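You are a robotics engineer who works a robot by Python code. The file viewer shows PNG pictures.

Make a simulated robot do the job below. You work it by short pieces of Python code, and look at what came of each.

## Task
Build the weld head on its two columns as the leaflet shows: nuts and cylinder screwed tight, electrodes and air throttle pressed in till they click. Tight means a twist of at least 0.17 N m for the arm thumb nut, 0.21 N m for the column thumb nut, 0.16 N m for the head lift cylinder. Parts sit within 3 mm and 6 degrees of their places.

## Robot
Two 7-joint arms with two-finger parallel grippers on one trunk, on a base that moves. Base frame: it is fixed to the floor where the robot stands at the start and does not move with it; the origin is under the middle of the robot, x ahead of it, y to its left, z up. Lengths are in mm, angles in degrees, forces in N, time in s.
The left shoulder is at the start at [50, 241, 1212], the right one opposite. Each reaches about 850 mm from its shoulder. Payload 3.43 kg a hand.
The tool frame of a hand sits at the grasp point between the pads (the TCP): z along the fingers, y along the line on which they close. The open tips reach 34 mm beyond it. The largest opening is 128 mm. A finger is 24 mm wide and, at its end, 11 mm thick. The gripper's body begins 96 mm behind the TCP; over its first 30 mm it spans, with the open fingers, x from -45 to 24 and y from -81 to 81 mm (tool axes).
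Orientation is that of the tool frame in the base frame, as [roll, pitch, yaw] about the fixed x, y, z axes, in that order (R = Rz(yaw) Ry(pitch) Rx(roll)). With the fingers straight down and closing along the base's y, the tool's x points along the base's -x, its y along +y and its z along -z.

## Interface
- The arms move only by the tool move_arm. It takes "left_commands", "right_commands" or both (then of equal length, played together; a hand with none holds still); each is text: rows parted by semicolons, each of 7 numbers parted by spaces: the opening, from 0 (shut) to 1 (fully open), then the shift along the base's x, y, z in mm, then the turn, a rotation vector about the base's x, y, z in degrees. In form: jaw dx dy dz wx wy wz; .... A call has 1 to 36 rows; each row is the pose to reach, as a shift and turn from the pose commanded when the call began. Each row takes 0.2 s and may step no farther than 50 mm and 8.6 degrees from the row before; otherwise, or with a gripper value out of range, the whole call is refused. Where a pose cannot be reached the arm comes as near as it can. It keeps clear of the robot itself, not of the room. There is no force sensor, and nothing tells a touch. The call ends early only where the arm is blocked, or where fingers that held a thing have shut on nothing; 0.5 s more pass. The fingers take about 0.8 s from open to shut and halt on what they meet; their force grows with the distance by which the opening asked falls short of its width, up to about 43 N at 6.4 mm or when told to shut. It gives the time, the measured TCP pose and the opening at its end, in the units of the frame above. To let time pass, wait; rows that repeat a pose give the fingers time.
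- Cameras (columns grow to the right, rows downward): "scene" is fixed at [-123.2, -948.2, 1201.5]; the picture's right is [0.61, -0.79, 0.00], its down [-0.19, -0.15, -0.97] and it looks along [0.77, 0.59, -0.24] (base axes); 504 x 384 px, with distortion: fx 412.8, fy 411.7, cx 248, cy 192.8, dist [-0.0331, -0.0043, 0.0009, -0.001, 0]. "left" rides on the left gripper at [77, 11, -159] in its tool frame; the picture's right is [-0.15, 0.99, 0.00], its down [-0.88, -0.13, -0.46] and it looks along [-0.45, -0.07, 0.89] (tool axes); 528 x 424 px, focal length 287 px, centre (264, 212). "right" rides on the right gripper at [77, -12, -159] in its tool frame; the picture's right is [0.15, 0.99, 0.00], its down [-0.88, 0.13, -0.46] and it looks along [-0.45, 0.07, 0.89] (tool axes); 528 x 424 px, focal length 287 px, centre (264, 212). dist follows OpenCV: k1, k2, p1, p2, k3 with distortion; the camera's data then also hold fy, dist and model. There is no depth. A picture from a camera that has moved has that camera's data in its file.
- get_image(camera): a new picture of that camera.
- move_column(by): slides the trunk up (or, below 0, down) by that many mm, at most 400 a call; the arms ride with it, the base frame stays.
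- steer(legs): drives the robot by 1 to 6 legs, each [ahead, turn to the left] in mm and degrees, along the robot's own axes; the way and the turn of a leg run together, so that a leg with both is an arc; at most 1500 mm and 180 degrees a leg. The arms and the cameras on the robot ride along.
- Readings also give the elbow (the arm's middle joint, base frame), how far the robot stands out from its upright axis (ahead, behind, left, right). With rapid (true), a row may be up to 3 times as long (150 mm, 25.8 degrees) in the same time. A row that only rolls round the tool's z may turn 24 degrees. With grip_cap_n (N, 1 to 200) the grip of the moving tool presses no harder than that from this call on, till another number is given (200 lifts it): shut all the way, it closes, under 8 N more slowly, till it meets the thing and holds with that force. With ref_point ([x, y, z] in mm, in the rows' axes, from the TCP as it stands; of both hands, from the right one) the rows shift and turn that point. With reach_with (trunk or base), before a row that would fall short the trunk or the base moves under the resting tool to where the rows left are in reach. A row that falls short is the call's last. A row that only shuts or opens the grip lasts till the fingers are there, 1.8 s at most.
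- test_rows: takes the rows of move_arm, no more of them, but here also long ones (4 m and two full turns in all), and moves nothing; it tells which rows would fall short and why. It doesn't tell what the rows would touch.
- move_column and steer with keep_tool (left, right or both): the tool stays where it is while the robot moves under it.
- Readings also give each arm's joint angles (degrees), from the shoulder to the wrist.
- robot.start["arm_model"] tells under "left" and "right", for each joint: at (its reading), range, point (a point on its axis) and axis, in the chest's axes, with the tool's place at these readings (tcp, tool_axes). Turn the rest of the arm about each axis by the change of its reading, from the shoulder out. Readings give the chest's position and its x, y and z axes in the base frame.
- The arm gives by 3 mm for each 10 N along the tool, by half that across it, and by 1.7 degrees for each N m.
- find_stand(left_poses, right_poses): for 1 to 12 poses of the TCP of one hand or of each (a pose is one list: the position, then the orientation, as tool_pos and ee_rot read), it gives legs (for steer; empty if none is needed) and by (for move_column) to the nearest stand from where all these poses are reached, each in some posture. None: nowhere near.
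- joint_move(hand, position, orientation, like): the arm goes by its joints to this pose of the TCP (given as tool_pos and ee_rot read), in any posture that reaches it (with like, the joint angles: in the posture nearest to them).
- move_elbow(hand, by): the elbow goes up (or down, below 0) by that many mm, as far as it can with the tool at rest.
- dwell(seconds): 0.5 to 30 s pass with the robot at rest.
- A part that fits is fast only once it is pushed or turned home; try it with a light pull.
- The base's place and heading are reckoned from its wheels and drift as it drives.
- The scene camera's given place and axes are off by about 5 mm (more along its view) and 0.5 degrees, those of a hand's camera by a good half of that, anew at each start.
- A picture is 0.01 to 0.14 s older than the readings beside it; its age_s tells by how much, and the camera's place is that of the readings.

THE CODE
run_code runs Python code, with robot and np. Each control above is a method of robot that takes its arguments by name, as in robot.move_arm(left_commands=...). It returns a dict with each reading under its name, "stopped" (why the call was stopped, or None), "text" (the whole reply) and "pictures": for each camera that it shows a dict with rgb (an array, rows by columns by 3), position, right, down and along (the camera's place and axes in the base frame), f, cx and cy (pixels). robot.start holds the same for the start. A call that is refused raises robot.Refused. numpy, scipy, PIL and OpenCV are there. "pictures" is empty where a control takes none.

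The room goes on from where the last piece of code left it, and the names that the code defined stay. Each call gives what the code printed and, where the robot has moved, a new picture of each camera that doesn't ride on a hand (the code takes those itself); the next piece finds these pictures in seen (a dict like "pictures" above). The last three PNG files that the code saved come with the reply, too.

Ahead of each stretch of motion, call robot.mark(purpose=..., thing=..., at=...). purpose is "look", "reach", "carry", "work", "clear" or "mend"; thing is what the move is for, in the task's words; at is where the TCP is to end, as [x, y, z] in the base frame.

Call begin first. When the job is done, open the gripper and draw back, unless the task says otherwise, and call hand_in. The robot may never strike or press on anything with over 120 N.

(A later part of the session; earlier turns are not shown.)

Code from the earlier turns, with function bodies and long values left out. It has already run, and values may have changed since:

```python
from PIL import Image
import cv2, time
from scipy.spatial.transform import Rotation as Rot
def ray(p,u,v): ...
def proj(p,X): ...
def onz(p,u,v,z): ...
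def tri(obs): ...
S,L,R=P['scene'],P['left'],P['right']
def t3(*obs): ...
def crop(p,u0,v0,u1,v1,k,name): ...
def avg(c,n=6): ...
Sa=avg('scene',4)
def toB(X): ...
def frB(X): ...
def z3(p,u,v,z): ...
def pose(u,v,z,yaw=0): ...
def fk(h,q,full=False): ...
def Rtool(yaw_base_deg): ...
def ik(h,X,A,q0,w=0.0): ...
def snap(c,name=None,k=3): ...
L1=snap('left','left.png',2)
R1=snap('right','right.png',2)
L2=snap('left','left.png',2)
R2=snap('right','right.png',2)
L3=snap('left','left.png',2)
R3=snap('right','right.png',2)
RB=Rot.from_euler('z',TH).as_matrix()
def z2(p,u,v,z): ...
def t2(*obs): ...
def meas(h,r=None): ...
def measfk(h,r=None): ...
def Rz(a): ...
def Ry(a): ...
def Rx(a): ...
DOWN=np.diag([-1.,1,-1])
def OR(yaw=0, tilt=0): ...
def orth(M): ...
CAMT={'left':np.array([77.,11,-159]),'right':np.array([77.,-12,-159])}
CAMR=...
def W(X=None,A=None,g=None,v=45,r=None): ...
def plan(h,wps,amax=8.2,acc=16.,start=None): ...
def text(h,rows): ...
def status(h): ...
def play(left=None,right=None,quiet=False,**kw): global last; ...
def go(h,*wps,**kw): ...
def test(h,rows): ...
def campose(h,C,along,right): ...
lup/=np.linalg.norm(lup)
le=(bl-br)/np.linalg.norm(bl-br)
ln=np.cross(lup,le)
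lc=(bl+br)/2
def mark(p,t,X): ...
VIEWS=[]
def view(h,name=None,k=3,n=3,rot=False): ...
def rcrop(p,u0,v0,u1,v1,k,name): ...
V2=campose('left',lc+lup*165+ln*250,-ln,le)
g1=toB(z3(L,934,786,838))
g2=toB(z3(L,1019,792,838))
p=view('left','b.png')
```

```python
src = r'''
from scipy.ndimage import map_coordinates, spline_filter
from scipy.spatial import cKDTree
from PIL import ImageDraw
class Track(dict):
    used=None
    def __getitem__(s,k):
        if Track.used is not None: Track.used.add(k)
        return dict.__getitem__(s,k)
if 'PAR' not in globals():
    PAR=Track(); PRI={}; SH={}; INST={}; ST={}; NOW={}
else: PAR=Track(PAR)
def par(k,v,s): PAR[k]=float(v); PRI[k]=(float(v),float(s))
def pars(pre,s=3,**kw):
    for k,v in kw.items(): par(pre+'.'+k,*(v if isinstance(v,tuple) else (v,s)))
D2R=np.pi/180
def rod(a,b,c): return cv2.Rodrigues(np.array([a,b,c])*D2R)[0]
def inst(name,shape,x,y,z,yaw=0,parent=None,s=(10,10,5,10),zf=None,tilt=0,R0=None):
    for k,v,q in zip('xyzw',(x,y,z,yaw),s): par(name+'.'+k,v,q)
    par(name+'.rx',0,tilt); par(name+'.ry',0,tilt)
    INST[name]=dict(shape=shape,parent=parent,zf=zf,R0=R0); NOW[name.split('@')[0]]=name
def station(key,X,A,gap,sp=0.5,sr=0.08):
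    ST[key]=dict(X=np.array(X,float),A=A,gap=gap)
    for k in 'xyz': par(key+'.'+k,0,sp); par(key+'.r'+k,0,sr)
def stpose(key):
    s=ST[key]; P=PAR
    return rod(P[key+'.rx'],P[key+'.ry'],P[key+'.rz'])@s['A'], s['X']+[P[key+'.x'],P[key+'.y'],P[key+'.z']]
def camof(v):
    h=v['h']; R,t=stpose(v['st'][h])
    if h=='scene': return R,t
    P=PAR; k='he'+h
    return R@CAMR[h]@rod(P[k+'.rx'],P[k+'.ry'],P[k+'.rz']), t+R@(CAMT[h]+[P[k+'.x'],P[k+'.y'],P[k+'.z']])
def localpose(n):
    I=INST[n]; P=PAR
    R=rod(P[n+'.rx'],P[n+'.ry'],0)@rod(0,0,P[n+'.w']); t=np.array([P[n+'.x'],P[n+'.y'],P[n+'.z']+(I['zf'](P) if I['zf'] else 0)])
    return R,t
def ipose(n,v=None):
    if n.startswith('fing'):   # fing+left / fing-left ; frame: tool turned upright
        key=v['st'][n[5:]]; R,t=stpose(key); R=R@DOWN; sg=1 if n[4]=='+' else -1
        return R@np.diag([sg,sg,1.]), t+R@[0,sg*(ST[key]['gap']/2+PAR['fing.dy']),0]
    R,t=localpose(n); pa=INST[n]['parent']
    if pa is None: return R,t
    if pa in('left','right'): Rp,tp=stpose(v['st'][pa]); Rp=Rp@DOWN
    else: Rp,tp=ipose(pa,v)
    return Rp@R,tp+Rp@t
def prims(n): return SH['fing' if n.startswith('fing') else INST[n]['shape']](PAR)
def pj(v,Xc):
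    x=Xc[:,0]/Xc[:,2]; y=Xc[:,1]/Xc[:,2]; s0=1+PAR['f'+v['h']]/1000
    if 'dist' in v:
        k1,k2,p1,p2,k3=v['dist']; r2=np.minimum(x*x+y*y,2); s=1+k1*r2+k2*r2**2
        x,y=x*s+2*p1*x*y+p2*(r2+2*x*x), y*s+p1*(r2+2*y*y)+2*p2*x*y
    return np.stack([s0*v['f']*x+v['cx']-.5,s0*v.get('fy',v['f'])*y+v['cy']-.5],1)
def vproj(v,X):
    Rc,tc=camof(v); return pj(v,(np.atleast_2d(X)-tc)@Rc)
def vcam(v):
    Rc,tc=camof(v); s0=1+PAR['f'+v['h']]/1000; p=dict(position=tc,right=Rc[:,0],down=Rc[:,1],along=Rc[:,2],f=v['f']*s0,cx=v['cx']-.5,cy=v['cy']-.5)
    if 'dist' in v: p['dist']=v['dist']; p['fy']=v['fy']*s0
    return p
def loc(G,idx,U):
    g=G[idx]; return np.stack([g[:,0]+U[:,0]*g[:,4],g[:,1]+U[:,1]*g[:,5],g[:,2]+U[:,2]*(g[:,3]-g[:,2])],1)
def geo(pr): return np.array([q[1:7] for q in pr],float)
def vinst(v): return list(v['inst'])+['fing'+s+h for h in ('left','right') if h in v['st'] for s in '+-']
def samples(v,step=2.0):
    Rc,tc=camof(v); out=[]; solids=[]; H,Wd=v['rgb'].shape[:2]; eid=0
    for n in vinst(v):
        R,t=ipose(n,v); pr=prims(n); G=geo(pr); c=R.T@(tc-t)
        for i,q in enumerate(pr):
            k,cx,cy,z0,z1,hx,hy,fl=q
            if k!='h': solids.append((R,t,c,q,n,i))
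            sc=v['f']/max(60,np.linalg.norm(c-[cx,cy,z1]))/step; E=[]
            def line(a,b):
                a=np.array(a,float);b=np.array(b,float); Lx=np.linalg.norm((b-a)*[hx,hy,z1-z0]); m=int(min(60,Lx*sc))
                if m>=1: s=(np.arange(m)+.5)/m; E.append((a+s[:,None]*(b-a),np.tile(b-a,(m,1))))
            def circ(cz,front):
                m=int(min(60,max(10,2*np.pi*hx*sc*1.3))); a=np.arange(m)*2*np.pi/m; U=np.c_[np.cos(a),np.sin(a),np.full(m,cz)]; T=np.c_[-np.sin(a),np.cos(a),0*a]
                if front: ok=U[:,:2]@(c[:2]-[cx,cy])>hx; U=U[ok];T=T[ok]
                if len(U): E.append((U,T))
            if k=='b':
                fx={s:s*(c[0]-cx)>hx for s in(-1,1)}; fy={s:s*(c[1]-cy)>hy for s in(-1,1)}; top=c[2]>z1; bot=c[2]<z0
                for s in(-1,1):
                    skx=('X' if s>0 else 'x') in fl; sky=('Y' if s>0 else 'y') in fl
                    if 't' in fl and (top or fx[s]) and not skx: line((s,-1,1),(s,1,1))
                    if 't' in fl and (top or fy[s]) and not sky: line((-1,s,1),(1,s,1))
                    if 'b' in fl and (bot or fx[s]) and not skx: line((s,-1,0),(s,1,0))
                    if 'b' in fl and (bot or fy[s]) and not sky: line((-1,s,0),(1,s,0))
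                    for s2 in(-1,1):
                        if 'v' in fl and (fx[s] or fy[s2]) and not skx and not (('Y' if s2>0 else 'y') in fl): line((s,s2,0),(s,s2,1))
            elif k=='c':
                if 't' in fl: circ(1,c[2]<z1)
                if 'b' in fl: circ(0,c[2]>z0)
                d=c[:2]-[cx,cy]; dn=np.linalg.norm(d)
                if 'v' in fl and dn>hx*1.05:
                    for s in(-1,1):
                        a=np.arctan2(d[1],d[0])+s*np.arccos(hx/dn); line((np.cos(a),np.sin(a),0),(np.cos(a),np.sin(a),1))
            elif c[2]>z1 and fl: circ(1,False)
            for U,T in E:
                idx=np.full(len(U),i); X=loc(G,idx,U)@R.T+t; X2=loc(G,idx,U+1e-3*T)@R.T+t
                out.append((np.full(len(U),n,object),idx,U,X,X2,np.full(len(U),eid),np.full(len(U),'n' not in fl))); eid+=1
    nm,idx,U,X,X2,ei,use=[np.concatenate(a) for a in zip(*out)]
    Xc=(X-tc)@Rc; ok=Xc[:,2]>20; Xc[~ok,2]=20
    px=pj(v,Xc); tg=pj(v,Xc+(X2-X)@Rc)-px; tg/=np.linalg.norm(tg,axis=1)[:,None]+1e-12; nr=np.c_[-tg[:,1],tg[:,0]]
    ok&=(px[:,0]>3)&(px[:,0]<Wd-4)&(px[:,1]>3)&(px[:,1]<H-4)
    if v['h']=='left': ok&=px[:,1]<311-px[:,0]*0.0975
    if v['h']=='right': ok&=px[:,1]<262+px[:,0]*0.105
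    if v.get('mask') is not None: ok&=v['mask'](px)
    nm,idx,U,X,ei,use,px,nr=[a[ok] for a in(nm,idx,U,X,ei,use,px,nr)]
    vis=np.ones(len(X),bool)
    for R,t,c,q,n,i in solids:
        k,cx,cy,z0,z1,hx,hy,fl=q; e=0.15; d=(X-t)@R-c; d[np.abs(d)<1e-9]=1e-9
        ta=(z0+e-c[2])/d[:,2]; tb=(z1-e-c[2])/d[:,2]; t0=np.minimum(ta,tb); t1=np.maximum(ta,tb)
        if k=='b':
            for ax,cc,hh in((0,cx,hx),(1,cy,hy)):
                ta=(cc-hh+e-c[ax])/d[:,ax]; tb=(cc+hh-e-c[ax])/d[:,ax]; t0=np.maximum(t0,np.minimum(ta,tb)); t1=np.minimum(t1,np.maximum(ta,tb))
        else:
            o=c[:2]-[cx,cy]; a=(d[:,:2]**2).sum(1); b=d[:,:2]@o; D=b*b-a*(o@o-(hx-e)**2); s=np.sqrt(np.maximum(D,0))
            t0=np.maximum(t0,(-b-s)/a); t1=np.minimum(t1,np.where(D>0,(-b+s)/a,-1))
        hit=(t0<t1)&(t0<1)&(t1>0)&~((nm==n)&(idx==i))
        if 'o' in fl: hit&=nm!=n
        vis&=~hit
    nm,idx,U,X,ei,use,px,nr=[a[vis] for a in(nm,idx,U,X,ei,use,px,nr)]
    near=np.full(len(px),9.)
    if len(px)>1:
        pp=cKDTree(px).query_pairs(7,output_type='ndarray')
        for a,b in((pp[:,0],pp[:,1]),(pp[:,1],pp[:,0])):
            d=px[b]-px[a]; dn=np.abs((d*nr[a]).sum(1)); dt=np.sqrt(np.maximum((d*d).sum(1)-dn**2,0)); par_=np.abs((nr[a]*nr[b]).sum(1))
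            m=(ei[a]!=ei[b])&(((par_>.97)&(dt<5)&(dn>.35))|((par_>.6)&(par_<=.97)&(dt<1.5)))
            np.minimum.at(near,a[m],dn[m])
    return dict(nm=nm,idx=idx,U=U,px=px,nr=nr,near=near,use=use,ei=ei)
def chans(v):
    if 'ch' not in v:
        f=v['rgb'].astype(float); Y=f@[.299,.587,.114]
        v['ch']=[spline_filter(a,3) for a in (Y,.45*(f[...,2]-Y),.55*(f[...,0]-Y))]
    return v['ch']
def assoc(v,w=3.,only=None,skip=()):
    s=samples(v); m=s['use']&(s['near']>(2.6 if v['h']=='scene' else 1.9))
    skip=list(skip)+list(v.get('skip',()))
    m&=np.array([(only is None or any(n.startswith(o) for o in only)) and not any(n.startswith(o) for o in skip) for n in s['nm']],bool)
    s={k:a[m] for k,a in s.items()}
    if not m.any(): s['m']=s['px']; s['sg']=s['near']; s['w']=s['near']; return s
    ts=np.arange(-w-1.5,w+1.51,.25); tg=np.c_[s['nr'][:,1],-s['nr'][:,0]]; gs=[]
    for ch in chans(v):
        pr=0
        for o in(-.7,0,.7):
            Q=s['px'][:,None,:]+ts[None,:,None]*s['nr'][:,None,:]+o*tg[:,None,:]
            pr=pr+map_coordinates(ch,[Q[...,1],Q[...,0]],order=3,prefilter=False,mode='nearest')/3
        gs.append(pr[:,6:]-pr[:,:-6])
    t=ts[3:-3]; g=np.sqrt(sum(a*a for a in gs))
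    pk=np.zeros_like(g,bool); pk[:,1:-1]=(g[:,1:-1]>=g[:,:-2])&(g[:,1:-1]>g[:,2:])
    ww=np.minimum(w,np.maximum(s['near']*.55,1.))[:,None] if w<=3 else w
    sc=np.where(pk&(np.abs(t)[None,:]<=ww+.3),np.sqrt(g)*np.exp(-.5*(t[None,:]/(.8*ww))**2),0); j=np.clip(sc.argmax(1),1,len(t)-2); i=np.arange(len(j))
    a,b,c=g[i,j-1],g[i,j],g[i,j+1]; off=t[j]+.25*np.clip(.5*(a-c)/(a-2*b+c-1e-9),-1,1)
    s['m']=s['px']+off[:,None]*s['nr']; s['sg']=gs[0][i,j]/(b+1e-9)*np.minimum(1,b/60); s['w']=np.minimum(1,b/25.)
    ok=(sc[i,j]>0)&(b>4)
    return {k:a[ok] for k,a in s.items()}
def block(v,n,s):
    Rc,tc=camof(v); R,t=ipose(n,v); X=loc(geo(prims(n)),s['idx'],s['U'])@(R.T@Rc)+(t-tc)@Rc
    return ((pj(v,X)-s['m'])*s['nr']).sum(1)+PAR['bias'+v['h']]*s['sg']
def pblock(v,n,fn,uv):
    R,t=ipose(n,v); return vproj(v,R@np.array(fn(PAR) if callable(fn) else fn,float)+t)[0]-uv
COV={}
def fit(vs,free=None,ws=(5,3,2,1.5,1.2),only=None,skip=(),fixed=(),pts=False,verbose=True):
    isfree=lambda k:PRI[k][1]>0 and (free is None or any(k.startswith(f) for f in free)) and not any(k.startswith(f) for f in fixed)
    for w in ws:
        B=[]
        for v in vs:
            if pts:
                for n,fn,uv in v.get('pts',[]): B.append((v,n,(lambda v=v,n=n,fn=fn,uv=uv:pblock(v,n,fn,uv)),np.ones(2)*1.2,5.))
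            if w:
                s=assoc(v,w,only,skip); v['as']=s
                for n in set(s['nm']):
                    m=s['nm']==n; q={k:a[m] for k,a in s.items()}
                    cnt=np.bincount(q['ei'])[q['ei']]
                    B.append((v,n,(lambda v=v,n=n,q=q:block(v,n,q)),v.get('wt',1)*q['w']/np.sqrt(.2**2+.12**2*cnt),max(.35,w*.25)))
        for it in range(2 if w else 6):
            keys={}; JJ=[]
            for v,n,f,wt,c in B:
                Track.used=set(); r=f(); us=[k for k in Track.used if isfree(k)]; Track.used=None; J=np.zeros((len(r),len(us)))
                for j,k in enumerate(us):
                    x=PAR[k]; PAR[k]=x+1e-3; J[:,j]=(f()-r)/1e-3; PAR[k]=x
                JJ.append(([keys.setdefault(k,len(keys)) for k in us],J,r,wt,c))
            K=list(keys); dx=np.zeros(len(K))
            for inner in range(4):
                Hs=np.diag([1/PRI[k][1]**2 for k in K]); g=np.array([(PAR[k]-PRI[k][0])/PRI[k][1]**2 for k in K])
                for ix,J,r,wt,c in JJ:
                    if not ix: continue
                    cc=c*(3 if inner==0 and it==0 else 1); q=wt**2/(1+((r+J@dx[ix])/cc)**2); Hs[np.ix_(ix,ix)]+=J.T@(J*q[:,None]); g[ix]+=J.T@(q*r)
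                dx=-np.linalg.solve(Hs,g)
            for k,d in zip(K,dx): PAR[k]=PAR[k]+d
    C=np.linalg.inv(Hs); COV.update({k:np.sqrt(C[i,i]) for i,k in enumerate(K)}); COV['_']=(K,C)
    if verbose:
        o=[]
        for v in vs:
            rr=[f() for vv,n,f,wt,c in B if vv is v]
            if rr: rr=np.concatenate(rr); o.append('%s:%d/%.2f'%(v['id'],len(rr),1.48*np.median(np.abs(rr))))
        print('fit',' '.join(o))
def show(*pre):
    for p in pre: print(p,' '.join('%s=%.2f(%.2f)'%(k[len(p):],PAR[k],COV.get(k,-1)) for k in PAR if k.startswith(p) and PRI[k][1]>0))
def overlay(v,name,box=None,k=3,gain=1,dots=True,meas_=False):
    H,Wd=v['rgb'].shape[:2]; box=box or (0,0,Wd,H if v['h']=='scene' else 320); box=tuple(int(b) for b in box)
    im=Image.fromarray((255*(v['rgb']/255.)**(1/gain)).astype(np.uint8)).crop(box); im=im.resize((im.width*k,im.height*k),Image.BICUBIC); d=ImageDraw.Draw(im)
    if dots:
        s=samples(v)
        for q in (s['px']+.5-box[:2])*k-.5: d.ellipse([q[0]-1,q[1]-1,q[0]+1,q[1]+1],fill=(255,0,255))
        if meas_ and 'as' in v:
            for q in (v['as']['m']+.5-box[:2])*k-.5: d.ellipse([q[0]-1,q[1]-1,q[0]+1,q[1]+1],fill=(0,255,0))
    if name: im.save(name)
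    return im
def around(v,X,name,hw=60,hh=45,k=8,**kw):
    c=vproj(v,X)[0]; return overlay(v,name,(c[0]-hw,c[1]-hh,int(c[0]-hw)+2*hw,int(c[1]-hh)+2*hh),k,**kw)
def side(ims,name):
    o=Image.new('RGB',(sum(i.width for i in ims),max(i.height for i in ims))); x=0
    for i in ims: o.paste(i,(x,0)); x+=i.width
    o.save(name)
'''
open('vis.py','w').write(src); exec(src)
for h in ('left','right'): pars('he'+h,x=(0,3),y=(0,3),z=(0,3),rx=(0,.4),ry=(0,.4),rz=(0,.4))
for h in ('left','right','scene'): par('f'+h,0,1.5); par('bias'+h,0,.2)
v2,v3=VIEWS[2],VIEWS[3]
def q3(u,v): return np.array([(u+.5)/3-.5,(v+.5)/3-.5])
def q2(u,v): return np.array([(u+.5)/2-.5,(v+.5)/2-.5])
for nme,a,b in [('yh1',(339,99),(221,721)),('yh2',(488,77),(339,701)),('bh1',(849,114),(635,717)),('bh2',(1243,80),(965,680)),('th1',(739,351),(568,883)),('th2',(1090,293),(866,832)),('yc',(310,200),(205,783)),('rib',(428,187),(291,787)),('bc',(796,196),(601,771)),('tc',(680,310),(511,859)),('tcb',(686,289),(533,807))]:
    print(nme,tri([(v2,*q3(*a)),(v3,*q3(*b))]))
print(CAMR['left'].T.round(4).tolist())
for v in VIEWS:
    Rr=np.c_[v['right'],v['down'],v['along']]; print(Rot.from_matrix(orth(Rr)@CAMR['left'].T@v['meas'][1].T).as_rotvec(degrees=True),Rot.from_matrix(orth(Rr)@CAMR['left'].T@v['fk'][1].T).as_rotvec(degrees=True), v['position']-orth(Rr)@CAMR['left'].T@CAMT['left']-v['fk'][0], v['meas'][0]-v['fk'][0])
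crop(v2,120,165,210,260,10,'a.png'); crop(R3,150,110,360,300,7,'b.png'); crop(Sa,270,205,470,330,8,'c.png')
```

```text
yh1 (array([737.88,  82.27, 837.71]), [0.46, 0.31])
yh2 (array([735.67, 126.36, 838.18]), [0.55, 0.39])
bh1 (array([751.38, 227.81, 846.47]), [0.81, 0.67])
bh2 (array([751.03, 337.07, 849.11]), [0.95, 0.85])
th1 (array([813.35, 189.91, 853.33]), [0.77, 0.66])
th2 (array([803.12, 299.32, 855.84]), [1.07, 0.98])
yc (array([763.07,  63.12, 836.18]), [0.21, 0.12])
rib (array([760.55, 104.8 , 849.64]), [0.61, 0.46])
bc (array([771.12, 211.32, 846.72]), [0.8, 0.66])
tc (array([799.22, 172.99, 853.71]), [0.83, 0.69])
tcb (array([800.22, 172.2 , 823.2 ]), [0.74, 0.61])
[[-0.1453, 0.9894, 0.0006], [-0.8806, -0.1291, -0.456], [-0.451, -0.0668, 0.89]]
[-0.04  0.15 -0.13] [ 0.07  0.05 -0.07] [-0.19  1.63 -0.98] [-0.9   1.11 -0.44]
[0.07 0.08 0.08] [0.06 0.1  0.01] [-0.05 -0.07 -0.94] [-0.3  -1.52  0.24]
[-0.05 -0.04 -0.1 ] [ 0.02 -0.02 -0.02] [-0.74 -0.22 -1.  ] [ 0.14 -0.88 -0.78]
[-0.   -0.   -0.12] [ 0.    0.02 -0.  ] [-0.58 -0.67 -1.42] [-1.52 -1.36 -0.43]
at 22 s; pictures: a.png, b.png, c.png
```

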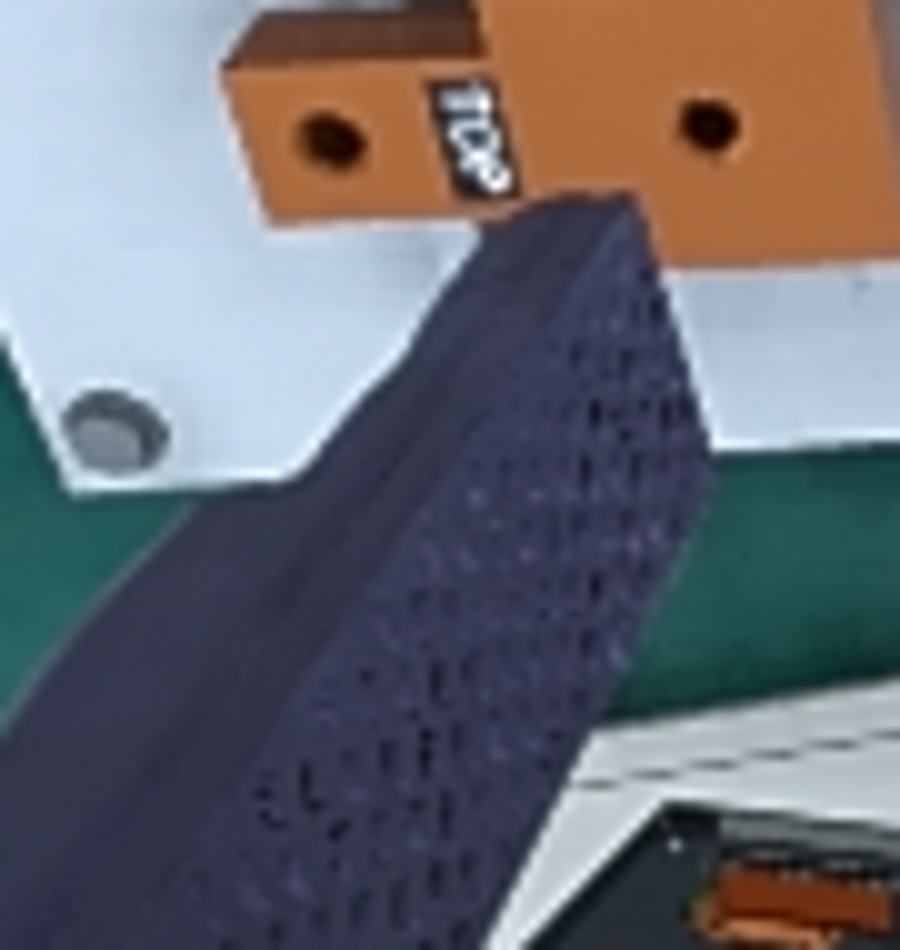

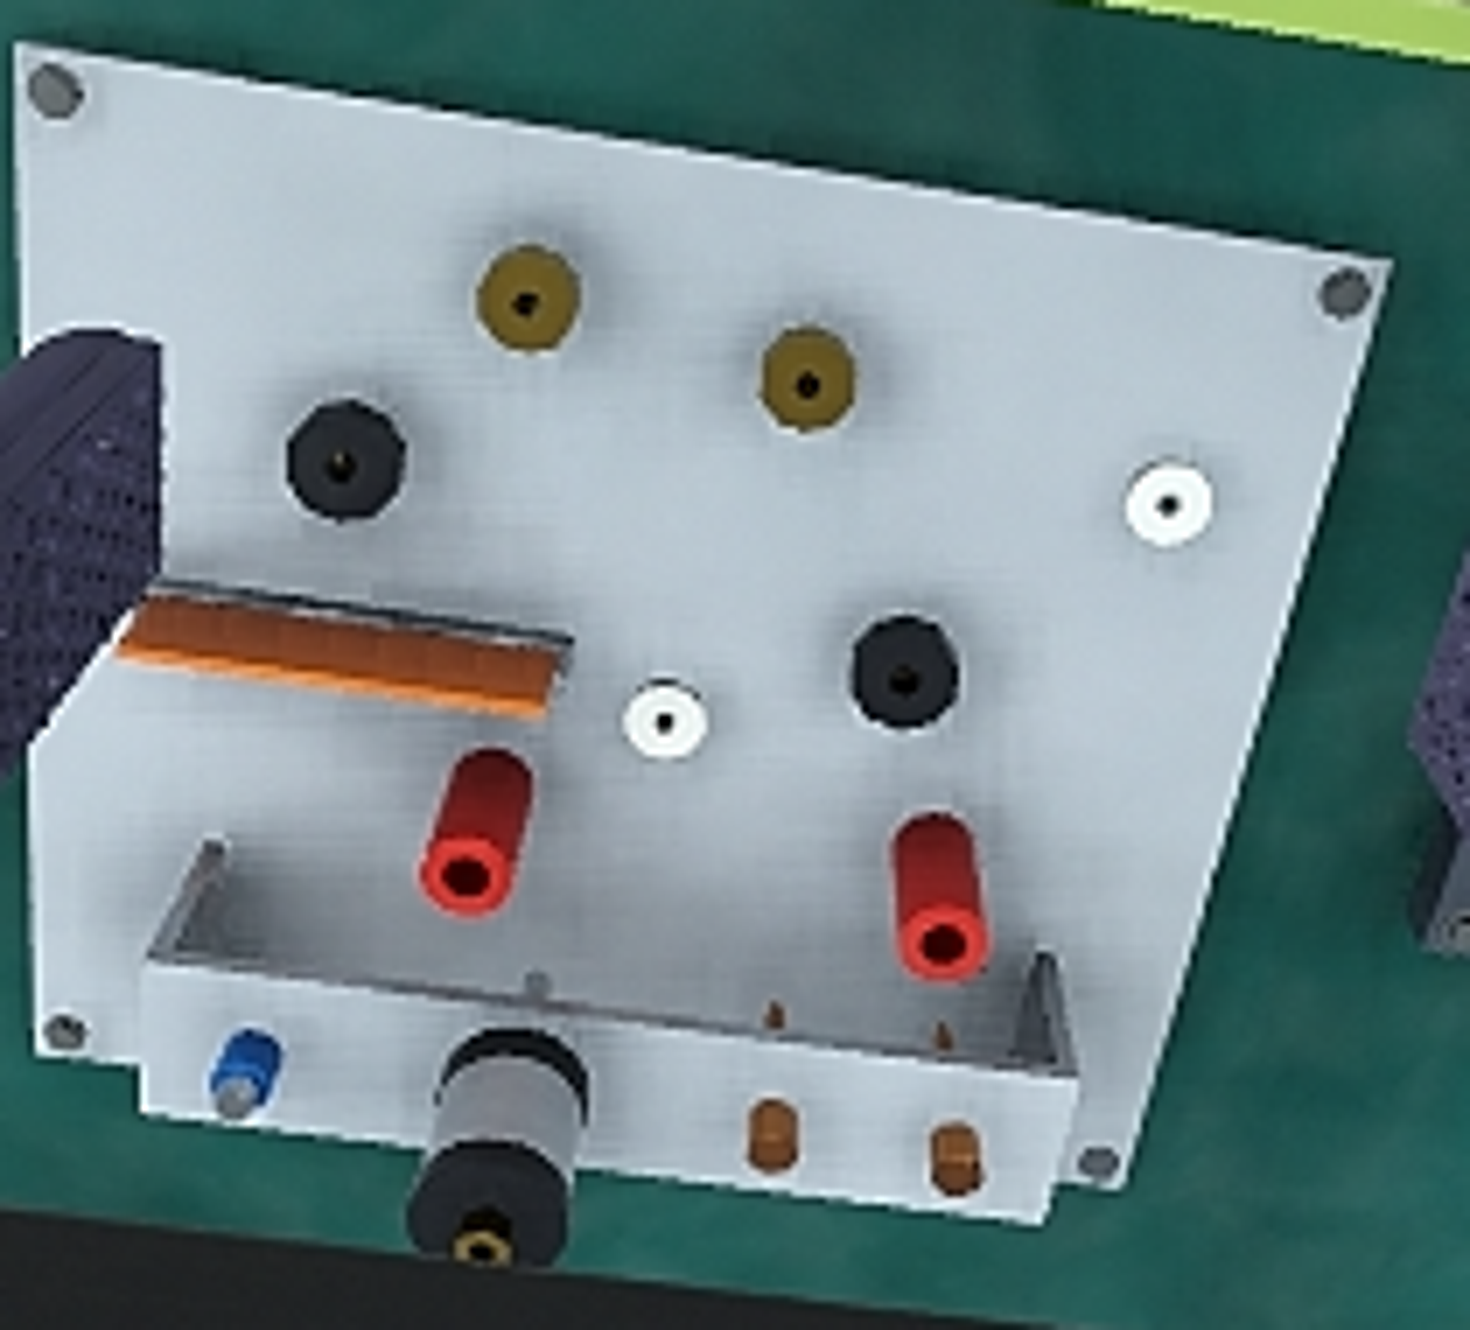

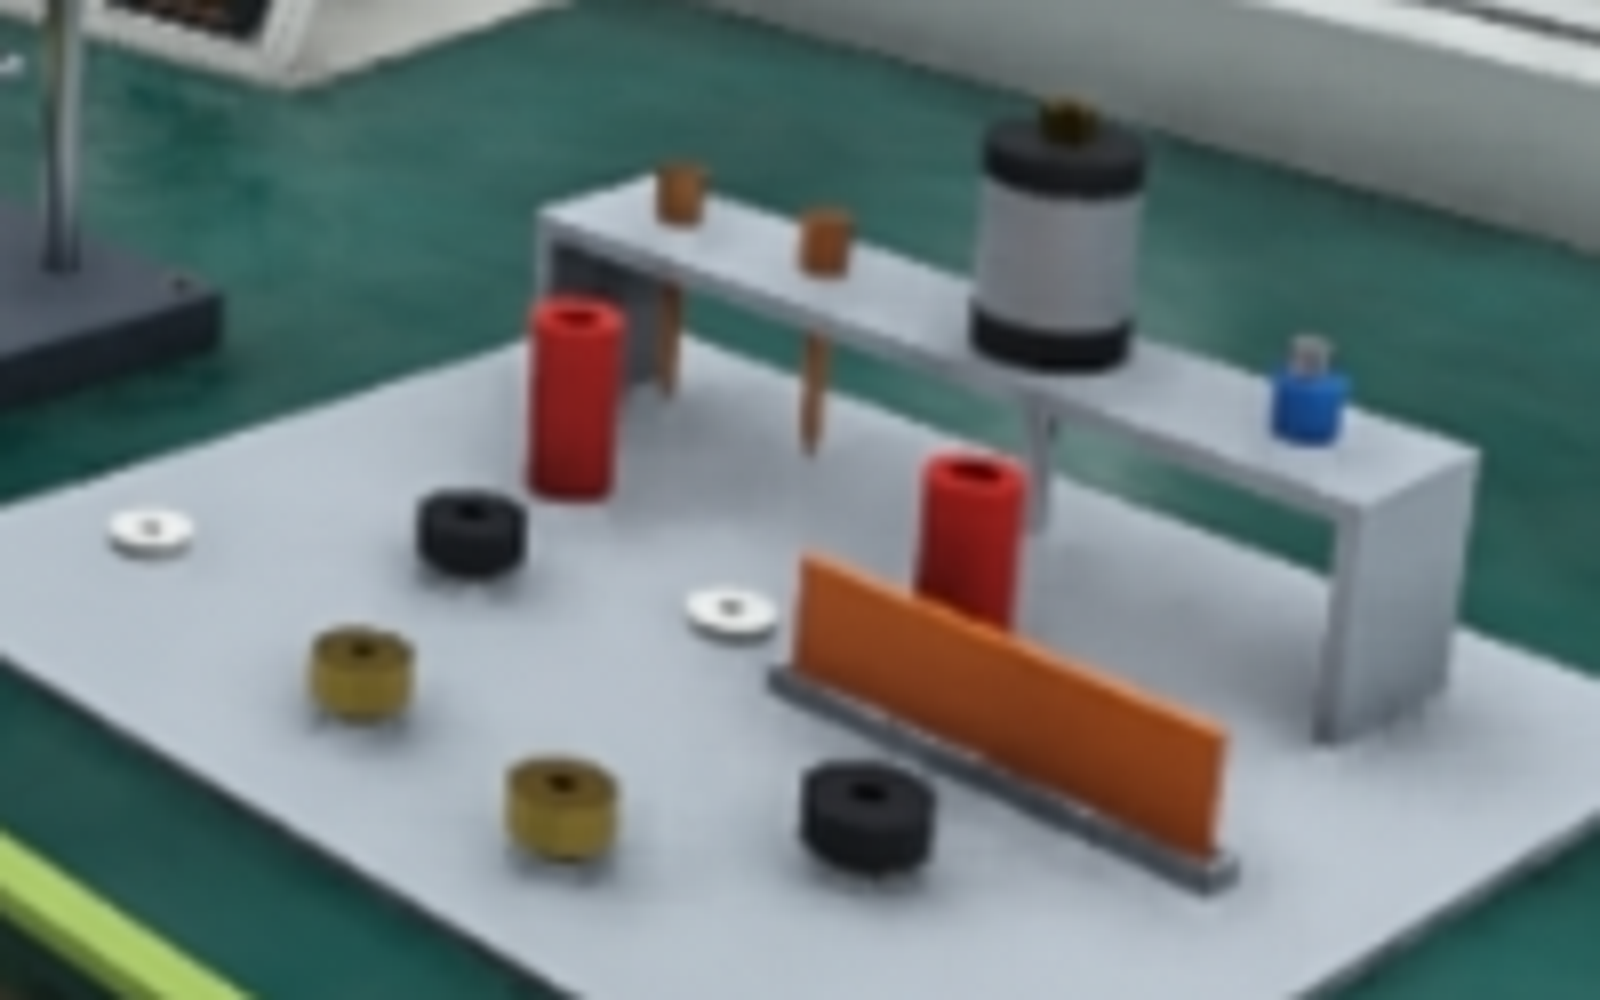

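```python
par('zt',823,10); par('rail',10,3); par('fing.dy',0,1)
pars('fing',hx=(12,.5),t=(11,.7),z=(34,.3))
SH['fing']=lambda P:[('b',0,P['fing.t']/2,-P['fing.z'],96,P['fing.hx'],P['fing.t']/2,'bvY'),('b',0,11,-6,96,14,10,'o'),('b',0,13,25,96,16,12,'o')]
pars('tray',hx=150,hy=170,sx=140,sy=160,sr=6.5,sh=2.5,t=3)
SH['tray']=lambda P:[('b',0,0,-P['tray.t'],0,P['tray.hx'],P['tray.hy'],'t')]+[('c',a*P['tray.sx'],b*P['tray.sy'],0,P['tray.sh'],P['tray.sr'],P['tray.sr'],'tb') for a in(-1,1) for b in(-1,1)]
ZT=lambda P:P['zt']; ZR=lambda P:P['zt']+P['rail']
inst('ltray','tray',768,189,0,0,s=(10,10,0,3),zf=ZT); inst('rtray','tray',768,-471,0,0,s=(10,10,0,3),zf=ZT)
pars('B',hx=85,hy=100,t=18,sx=75,sy=90,px=-31,py=34,pr=(2.5,.5),ph=16,cx=55,cy=55,cr=(6,.5),ch=135,tr=(4,.5),th=160,gx=-67,ghx=6,ghy=57,gh=10,sh=2.5)
SH['base']=lambda P:[('b',0,0,-P['B.t'],0,P['B.hx'],P['B.hy'],'tbv'),('b',P['B.gx'],0,0,P['B.gh'],P['B.ghx'],P['B.ghy'],'tbv')]+[('c',a*P['B.sx'],b*P['B.sy'],0,P['B.sh'],P['tray.sr'],P['tray.sr'],'tb') for a in(-1,1) for b in(-1,1)]+[q for b in(-1,1) for q in(
   ('c',P['B.px'],b*P['B.py'],0,P['B.ph'],P['B.pr'],P['B.pr'],'vb'),('c',P['B.cx'],b*P['B.cy'],0,P['B.ch'],P['B.cr'],P['B.cr'],'vb'),('c',P['B.cx'],b*P['B.cy'],P['B.ch'],P['B.th'],P['B.tr'],P['B.tr'],'v'))]
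inst('base','base',723,-141,838,0)
def hole(x,y,z,r): return ('h',x,y,z,z,r,r,'t')
pars('G',hx=17,hy=46,t=(5,1.5),r=(3.1,.5))
SH['green']=lambda P:[('b',0,0,0,P['G.t'],P['G.hx'],P['G.hy'],'tbv')]+[hole(0,b*P['B.py'],P['G.t'],P['G.r']) for b in(-1,1)]
pars('A',hx=14,hy=43,t=16,r=(3.1,.5))
SH['anvil']=lambda P:[('b',0,0,0,P['A.t'],P['A.hx'],P['A.hy'],'tbv')]+[hole(0,b*P['B.py'],P['A.t'],P['A.r']) for b in(-1,1)]
pars('Y',hx=24,hy=42,t=(3,1.5),r=(3.3,.5),rh=16,ry=(3,1),ox=0)
pars('T',hx=16,hy=72,t=30,r=(6.5,.5),sx=43,sy=22,sr=(2.7,.5),sh=48,tx=67,ty=42,tt=12)
SH['yellow']=lambda P:[('b',0,0,0,P['Y.t'],P['Y.hx'],P['Y.hy'],'tbv'),('b',0,0,P['Y.t'],P['Y.rh'],P['Y.hx'],P['Y.ry'],'tv')]+[hole(P['Y.ox'],b*P['T.sy'],P['Y.t'],P['Y.r']) for b in(-1,1)]
SH['teal']=lambda P:[('b',0,0,0,P['T.t'],P['T.hx'],P['T.hy'],'tbv'),('b',-(P['T.tx']+P['T.hx'])/2,0,0,P['T.tt'],(P['T.tx']-P['T.hx'])/2,P['T.ty'],'tbvX')]+[q for b in(-1,1) for q in(hole(0,b*P['B.cy'],P['T.t'],P['T.r']),('c',-P['T.sx'],b*P['T.sy'],P['T.tt'],P['T.sh'],P['T.sr'],P['T.sr'],'vb'))]
pars('U',hx=20,hy=72,t=14,r=(4.6,.5),R=15,ri=8,bh=(1,1))
SH['blue']=lambda P:[('b',0,0,0,P['U.t'],P['U.hx'],P['U.hy'],'tbv'),hole(0,0,P['U.t']+P['U.bh'],P['U.R']),hole(0,0,P['U.t']+P['U.bh'],P['U.ri'])]+[hole(0,b*P['B.cy'],P['U.t'],P['U.r']) for b in(-1,1)]
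pars('M',b=21,f=23,hy=18,t=16,n=53,ny=10,e=43,r=(3.3,.5),er=(3.5,.7),nt=16)
SH['arm']=lambda P:[('b',(P['M.b']-P['M.f'])/2,0,0,P['M.t'],(P['M.b']+P['M.f'])/2,P['M.hy'],'tbvx'),('b',-(P['M.n']+P['M.f'])/2,0,0,P['M.t'],(P['M.n']-P['M.f'])/2,P['M.ny'],'tbvX'),hole(0,0,P['M.t'],P['M.r']),hole(-P['M.e'],0,P['M.t'],P['M.er'])]
def ring(k): return lambda P:[('c',0,0,0,P[k+'.t'],P[k+'.R'],P[k+'.R'],'tbv'),hole(0,0,P[k+'.t'],P[k+'.r'])]
pars('S',R=12,t=50,r=(6.5,.6)); pars('W',R=11,t=(3.5,1),r=(3.2,.6)); pars('N',R=12,t=14,r=(3,.6)); pars('K',R=15,t=14,r=(4,.6))
for n,k in (('spacer','S'),('washer','W'),('brass','N'),('black','K')): SH[n]=ring(k)
pars('R',hx=24,hy=128,h=65,t=6,lt=6)
SH['rack']=lambda P:[('b',0,0,P['R.h']-P['R.t'],P['R.h'],P['R.hx'],P['R.hy'],'t')]+[('b',0,b*(P['R.hy']-P['R.lt']/2),0,P['R.h']-P['R.t'],P['R.hx'],P['R.lt']/2,'v') for b in(-1,1)]
pars('E',R=6.5,t=14,r=(3,.5),l=55); pars('C',R=20,Rm=19.3,t=58,c=9,pr=7,ph=9,r=(3,.7),l=55,nr=8,nl=10); pars('H',R=8,t=15,kr=4.5,kh=8,r=3,l=10); pars('D',hx=(2,.7),hy=55,t=36)
def cyl(z0,z1,r,fl='tbv'): return ('c',0,0,z0,z1,r,r,fl)
SH['elec']=lambda P:[cyl(0,P['E.t'],P['E.R']),cyl(-P['E.l'],0,P['E.r'],'v')]
SH['cyl']=lambda P:[cyl(0,P['C.c'],P['C.R']),cyl(P['C.c'],P['C.t']-P['C.c'],P['C.Rm'],'v'),cyl(P['C.t']-P['C.c'],P['C.t'],P['C.R']),cyl(P['C.t'],P['C.t']+P['C.ph'],P['C.pr'],'tv'),cyl(-P['C.l'],-P['C.nl'],P['C.r'],'v')]
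SH['thr']=lambda P:[cyl(0,P['H.t'],P['H.R']),cyl(P['H.t'],P['H.t']+P['H.kh'],P['H.kr'],'tv')]
SH['guard']=lambda P:[('b',0,0,0,P['D.t'],P['D.hx'],P['D.hy'],'tv'),]
SH['gslot']=lambda P:[('b',0,0,0,6,5,57,'')]
s0=(10,10,0,15)
inst('green@t','green',670,290,0,3,s=s0,zf=ZR); inst('anvil@t','anvil',668,83,0,-5,s=s0,zf=ZR); inst('yellow@t','yellow',737,104,0,3,s=s0,zf=ZR)
inst('blue@t','blue',751,282,0,0,s=s0,zf=ZR); inst('teal@t','teal',808,245,0,185,s=s0,zf=ZT); inst('arm1@t','arm',819,130,0,88,s=s0,zf=ZR); inst('arm2@t','arm',878,130,0,90,s=s0,zf=ZR)
par('peg',6,3); ZP=lambda P:P['zt']+P['peg']; ZK=lambda P:P['zt']+P['R.h']
def oldview(p,h,sp,sr,gap=128):
    v=dict(p); v['h']=h; v['id']=len(VIEWS); VIEWS.append(v)
    for key in ('position','right','down','along'): v[key]=RB.T@np.array(p[key])
    Rr=orth(np.c_[v['right'],v['down'],v['along']]); key='s%d%s'%(v['id'],h[0])
    if h=='scene': key='scene'; station(key,v['position'],Rr,0,sp,sr)
    else: A=Rr@CAMR[h].T; station(key,v['position']-A@CAMT[h],A,gap,sp,sr); PRI[key+'.z']=(0,.7); PRI[key+'.rx']=PRI[key+'.ry']=(0,.08)
    v['st']={h:key}; return v
vS=oldview(Sa,'scene',12,1); vL0=oldview(L,'left',8,.7); vR0=oldview(R,'right',8,.7); vL1=oldview(L1,'left',4,.5); vR1=oldview(R1,'right',4,.5); vL2=oldview(L2,'left',4,.5); vR2=oldview(R2,'right',4,.5); vL3=oldview(L3,'left',.7,.07); vR3=oldview(R3,'right',.7,.07)
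for v in (v2,v3):
    A=orth(np.c_[v['right'],v['down'],v['along']])@CAMR['left'].T; key='s%dl'%v['id']
    station(key,(v['position']-A@CAMT['left']+v['meas'][0])/2,orth(A+v['meas'][1]),v['gap'],.5,.06); v['st']={'left':key}
def c7(u,v): return np.array([150+(u+.5)/7-.5,110+(v+.5)/7-.5])
def c8(u,v): return np.array([270+(u+.5)/8-.5,205+(v+.5)/8-.5])
top=lambda k:(lambda P:(0,0,P[k+'.t']))
for v in VIEWS: v['pts']=[]
for n,sh,k,zf,a,b,c in [('washer1','washer','W',ZT,(1168,504),(151,526),(317,270)),('washer2','washer','W',ZT,(665,721),(731,607),(227,367)),('brass1','brass','N',ZP,(808,385),(361,649),(205,265)),('brass2','brass','N',ZP,(526,303),(562,781),(128,265)),
  ('black1','black','K',ZP,(904,680),(471,511),(272,338)),('black2','black','K',ZP,(340,465),(868,791),(110,321)),('spacer1','spacer','S',ZT,(941,944),(578,317),None),('spacer2','spacer','S',ZT,(466,876),(974,471),(174,417)),
  ('elec1','elec','E',ZK,(956,1172),(682,174),None),('elec2','elec','E',ZK,(771,1150),(827,218),None),('cyl','cyl','C',ZK,(487,1210),(1067,140),(177,500)),('thr','thr','H',ZK,(240,1080),(1310,380),(134,485)),('guard','guard','D',ZT,None,None,None)]:
    if a is None: continue
    X=onz(vR3,*c7(*a),zf(PAR)+PAR[k+'.t']); inst(n+'@t',sh,X[0],X[1],0,0,s=(10,10,0,0),zf=zf)
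    vR3['pts'].append((n+'@t',top(k),c7(*a))); vS['pts'].append((n+'@t',top(k),c8(*b)))
    if c: vL3['pts'].append((n+'@t',top(k),q2(*c)))
inst('guard@t','guard',765,-553,0,0,s=s0,zf=ZT); inst('gslot','gslot',0,0,0,0,parent='guard@t',s=(0,0,0,0)); inst('rack','rack',880,-460,0,0,s=s0,zf=ZT)
gl=lambda P:(0,P['D.hy'],P['D.t']); gr=lambda P:(0,-P['D.hy'],P['D.t'])
vR3['pts']+=[('guard@t',gl,c7(545,712)),('guard@t',gr,c7(120,650))]; vS['pts']+=[('guard@t',gl,c8(808,553)),('guard@t',gr,c8(1222,735))]
rk=lambda a,b:(lambda P:(a*P['R.hx'],b*P['R.hy'],P['R.h']))
vR3['pts']+=[('rack',rk(-1,1),c7(1077,1078)),('rack',rk(1,1),c7(1043,1222)),('rack',rk(-1,-1),c7(146,960)),('rack',rk(1,-1),c7(140,1112))]
vS['pts']+=[('rack',rk(-1,1),c8(537,211)),('rack',rk(1,-1),c8(1481,452)),('rack',rk(-1,-1),c8(1360,506))]
ts=lambda a,b:(lambda P:(a*P['tray.sx'],b*P['tray.sy'],1.5)); bs=lambda a,b:(lambda P:(a*P['B.sx'],b*P['B.sy'],1.5))
ct=lambda b:(lambda P:(P['B.cx'],b*P['B.cy'],P['B.th']))
hp=lambda k,yk,b:(lambda P:(0,b*P[yk],P[k+'.t'])); ae=lambda P:(-P['M.e'],0,P['M.t'])
def add(v,q,lst): v['pts']+=[(n,f,q(*uv)) for n,f,uv in lst]
add(vS,q3,[('rtray',ts(-1,1),(771,824)),('rtray',ts(-1,-1),(1158,1048)),('rtray',ts(1,-1),(1435,885)),('ltray',ts(-1,-1),(547,693)),('ltray',ts(-1,1),(417,617)),('ltray',ts(1,-1),(806,636)),('base',bs(-1,-1),(726,766)),('base',bs(-1,1),(609,701)),('base',bs(1,-1),(878,723)),('base',ct(1),(754,522)),('base',ct(-1),(835,545))])
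add(vL0,q3,[('rtray',ts(-1,1),(189,627)),('ltray',ts(-1,-1),(655,688)),('ltray',ts(-1,1),(1066,742)),('base',bs(-1,-1),(292,676)),('base',bs(1,1),(541,859))])
add(vR0,q3,[('rtray',ts(-1,1),(523,663)),('ltray',ts(-1,-1),(967,836)),('rtray',ts(-1,-1),(1,460)),('base',bs(-1,-1),(622,741)),('base',bs(-1,1),(861,832))])
add(vL1,q2,[('rtray',ts(-1,1),(494,237)),('rtray',ts(-1,-1),(240,395)),('rtray',ts(1,1),(626,459)),('ltray',ts(-1,-1),(855,12)),('ltray',ts(1,-1),(941,326)),('base',bs(-1,-1),(580,213)),('base',bs(-1,1),(775,95)),('base',bs(1,1),(830,257)),('base',bs(1,-1),(651,351)),('base',ct(1),(867,297))])
add(vL2,q2,[('rtray',ts(-1,1),(475,232)),('rtray',ts(-1,-1),(212,380)),('rtray',ts(1,1),(600,461)),('ltray',ts(-1,-1),(840,25)),('ltray',ts(1,-1),(913,342)),('base',ct(1),(836,307)),('base',ct(-1),(688,375)),('anvil@t',hp('A','B.py',-1),(898,51)),('anvil@t',hp('A','B.py',1),(990,9))])
add(vR1,q2,[('rtray',ts(-1,1),(814,381)),('rtray',ts(-1,-1),(486,452)),('base',bs(-1,-1),(910,387)),('spacer2@t',top('S'),(640,593))])
add(vR2,q2,[('rtray',ts(-1,1),(798,371)),('rtray',ts(-1,-1),(465,431)),('base',bs(-1,-1),(894,381)),('spacer2@t',top('S'),(616,580)),('base',ct(-1),(1031,595))])
add(vL3,q2,[('rtray',ts(-1,1),(332,199)),('rtray',ts(-1,-1),(4,247)),('rtray',ts(1,1),(404,461)),('ltray',ts(-1,-1),(709,143)),('ltray',ts(1,-1),(707,441)),('ltray',ts(1,1),(1010,407)),('base',bs(-1,-1),(420,211)),('base',bs(-1,1),(621,181)),('base',bs(1,1),(630,344)),('base',bs(1,-1),(451,367)),('base',ct(1),(613,388)),('base',ct(-1),(469,406)),
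  ('anvil@t',hp('A','B.py',-1),(746,184)),('anvil@t',hp('A','B.py',1),(826,179)),('green@t',hp('G','B.py',-1),(977,161)),('yellow@t',hp('Y','T.sy',1),(819,257)),('blue@t',hp('U','B.cy',-1),(936,260)),('teal@t',hp('T','B.cy',1),(888,332)),('teal@t',hp('T','B.cy',-1),(1011,308)),('arm1@t',top('M'),(816,343))])
add(vR3,q2,[('rtray',ts(-1,1),(684,303)),('rtray',ts(-1,-1),(315,246)),('rtray',ts(1,1),(614,552)),('rtray',ts(1,-1),(318,514)),('ltray',ts(-1,-1),(1043,360)),('base',bs(-1,-1),(770,343)),('base',bs(-1,1),(961,373)),('arm2@t',top('M'),(1011,593))])
add(v2,q3,[('ltray',ts(1,-1),(394,624)),('yellow@t',hp('Y','T.sy',-1),(339,99)),('yellow@t',hp('Y','T.sy',1),(488,77)),('blue@t',hp('U','B.cy',-1),(849,114)),('blue@t',hp('U','B.cy',1),(1243,80)),('teal@t',hp('T','B.cy',1),(739,351)),('teal@t',hp('T','B.cy',-1),(1090,293)),('arm1@t',top('M'),(548,371)),('arm1@t',ae,(421,371)),('arm2@t',top('M'),(572,532)),('arm2@t',ae,(459,537))])
add(v3,q3,[('ltray',ts(-1,1),(970,258)),('yellow@t',hp('Y','T.sy',-1),(221,721)),('yellow@t',hp('Y','T.sy',1),(339,701)),('blue@t',hp('U','B.cy',-1),(635,717)),('blue@t',hp('U','B.cy',1),(965,680)),('teal@t',hp('T','B.cy',1),(568,883)),('teal@t',hp('T','B.cy',-1),(866,832)),('green@t',hp('G','B.py',-1),(655,474)),('green@t',hp('G','B.py',1),(883,431)),('anvil@t',hp('A','B.py',1),(219,526))])
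VS=VIEWS[2:]
for v in VS: v['inst']=list(NOW.values())
t0=time.time(); fit(VS,ws=(0,0),pts=True); print(time.time()-t0)
show('heleft.','heright.','scene.','zt','rail','base.','ltray.','rtray.','B.')
overlay(v3,'a.png'); overlay(vR3,'b.png'); overlay(vS,'c.png',(125,160,495,365),4)
```

```text
fit 2:22/0.15 3:20/0.26 4:56/0.25 5:10/0.53 6:10/0.52 7:20/0.50 8:8/0.39 9:18/0.61 10:10/0.39 11:58/0.37 12:52/0.29
1.9258677959442139
heleft. x=1.97(1.80) y=0.62(1.71) z=-2.41(1.98) rx=-0.21(0.16) ry=-0.27(0.11) rz=-0.49(0.12)
heright. x=1.32(2.13) y=1.63(1.92) z=2.31(2.07) rx=-0.49(0.22) ry=-0.26(0.15) rz=-0.31(0.15)
scene. x=-9.97(3.86) rx=-0.04(0.14) y=-7.90(3.04) ry=0.02(0.27) z=1.02(4.30) rz=-0.04(0.19)
zt =827.04(2.18)
rail =11.30(1.38)
base. x=723.36(1.63) y=-142.16(1.54) z=839.22(2.29) w=0.08(0.23)
ltray. x=774.57(1.67) y=187.69(1.67) w=0.24(0.16)
rtray. x=773.65(1.82) y=-472.84(1.66) w=0.34(0.17)
B. hx=85.00(-1.00) hy=100.00(-1.00) t=18.00(-1.00) sx=75.60(0.50) sy=90.65(0.45) px=-31.00(-1.00) py=33.89(0.38) pr=2.50(-1.00) ph=16.00(-1.00) cx=52.85(0.98) cy=54.92(0.28) cr=6.00(-1.00) ch=135.00(-1.00) tr=4.00(-1.00) th=149.77(1.23) gx=-67.00(-1.00) ghx=6.00(-1.00) ghy=57.00(-1.00) gh=10.00(-1.00) sh=2.50(-1.00)
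at 22 s; pictures: a.png, b.png, c.png
```

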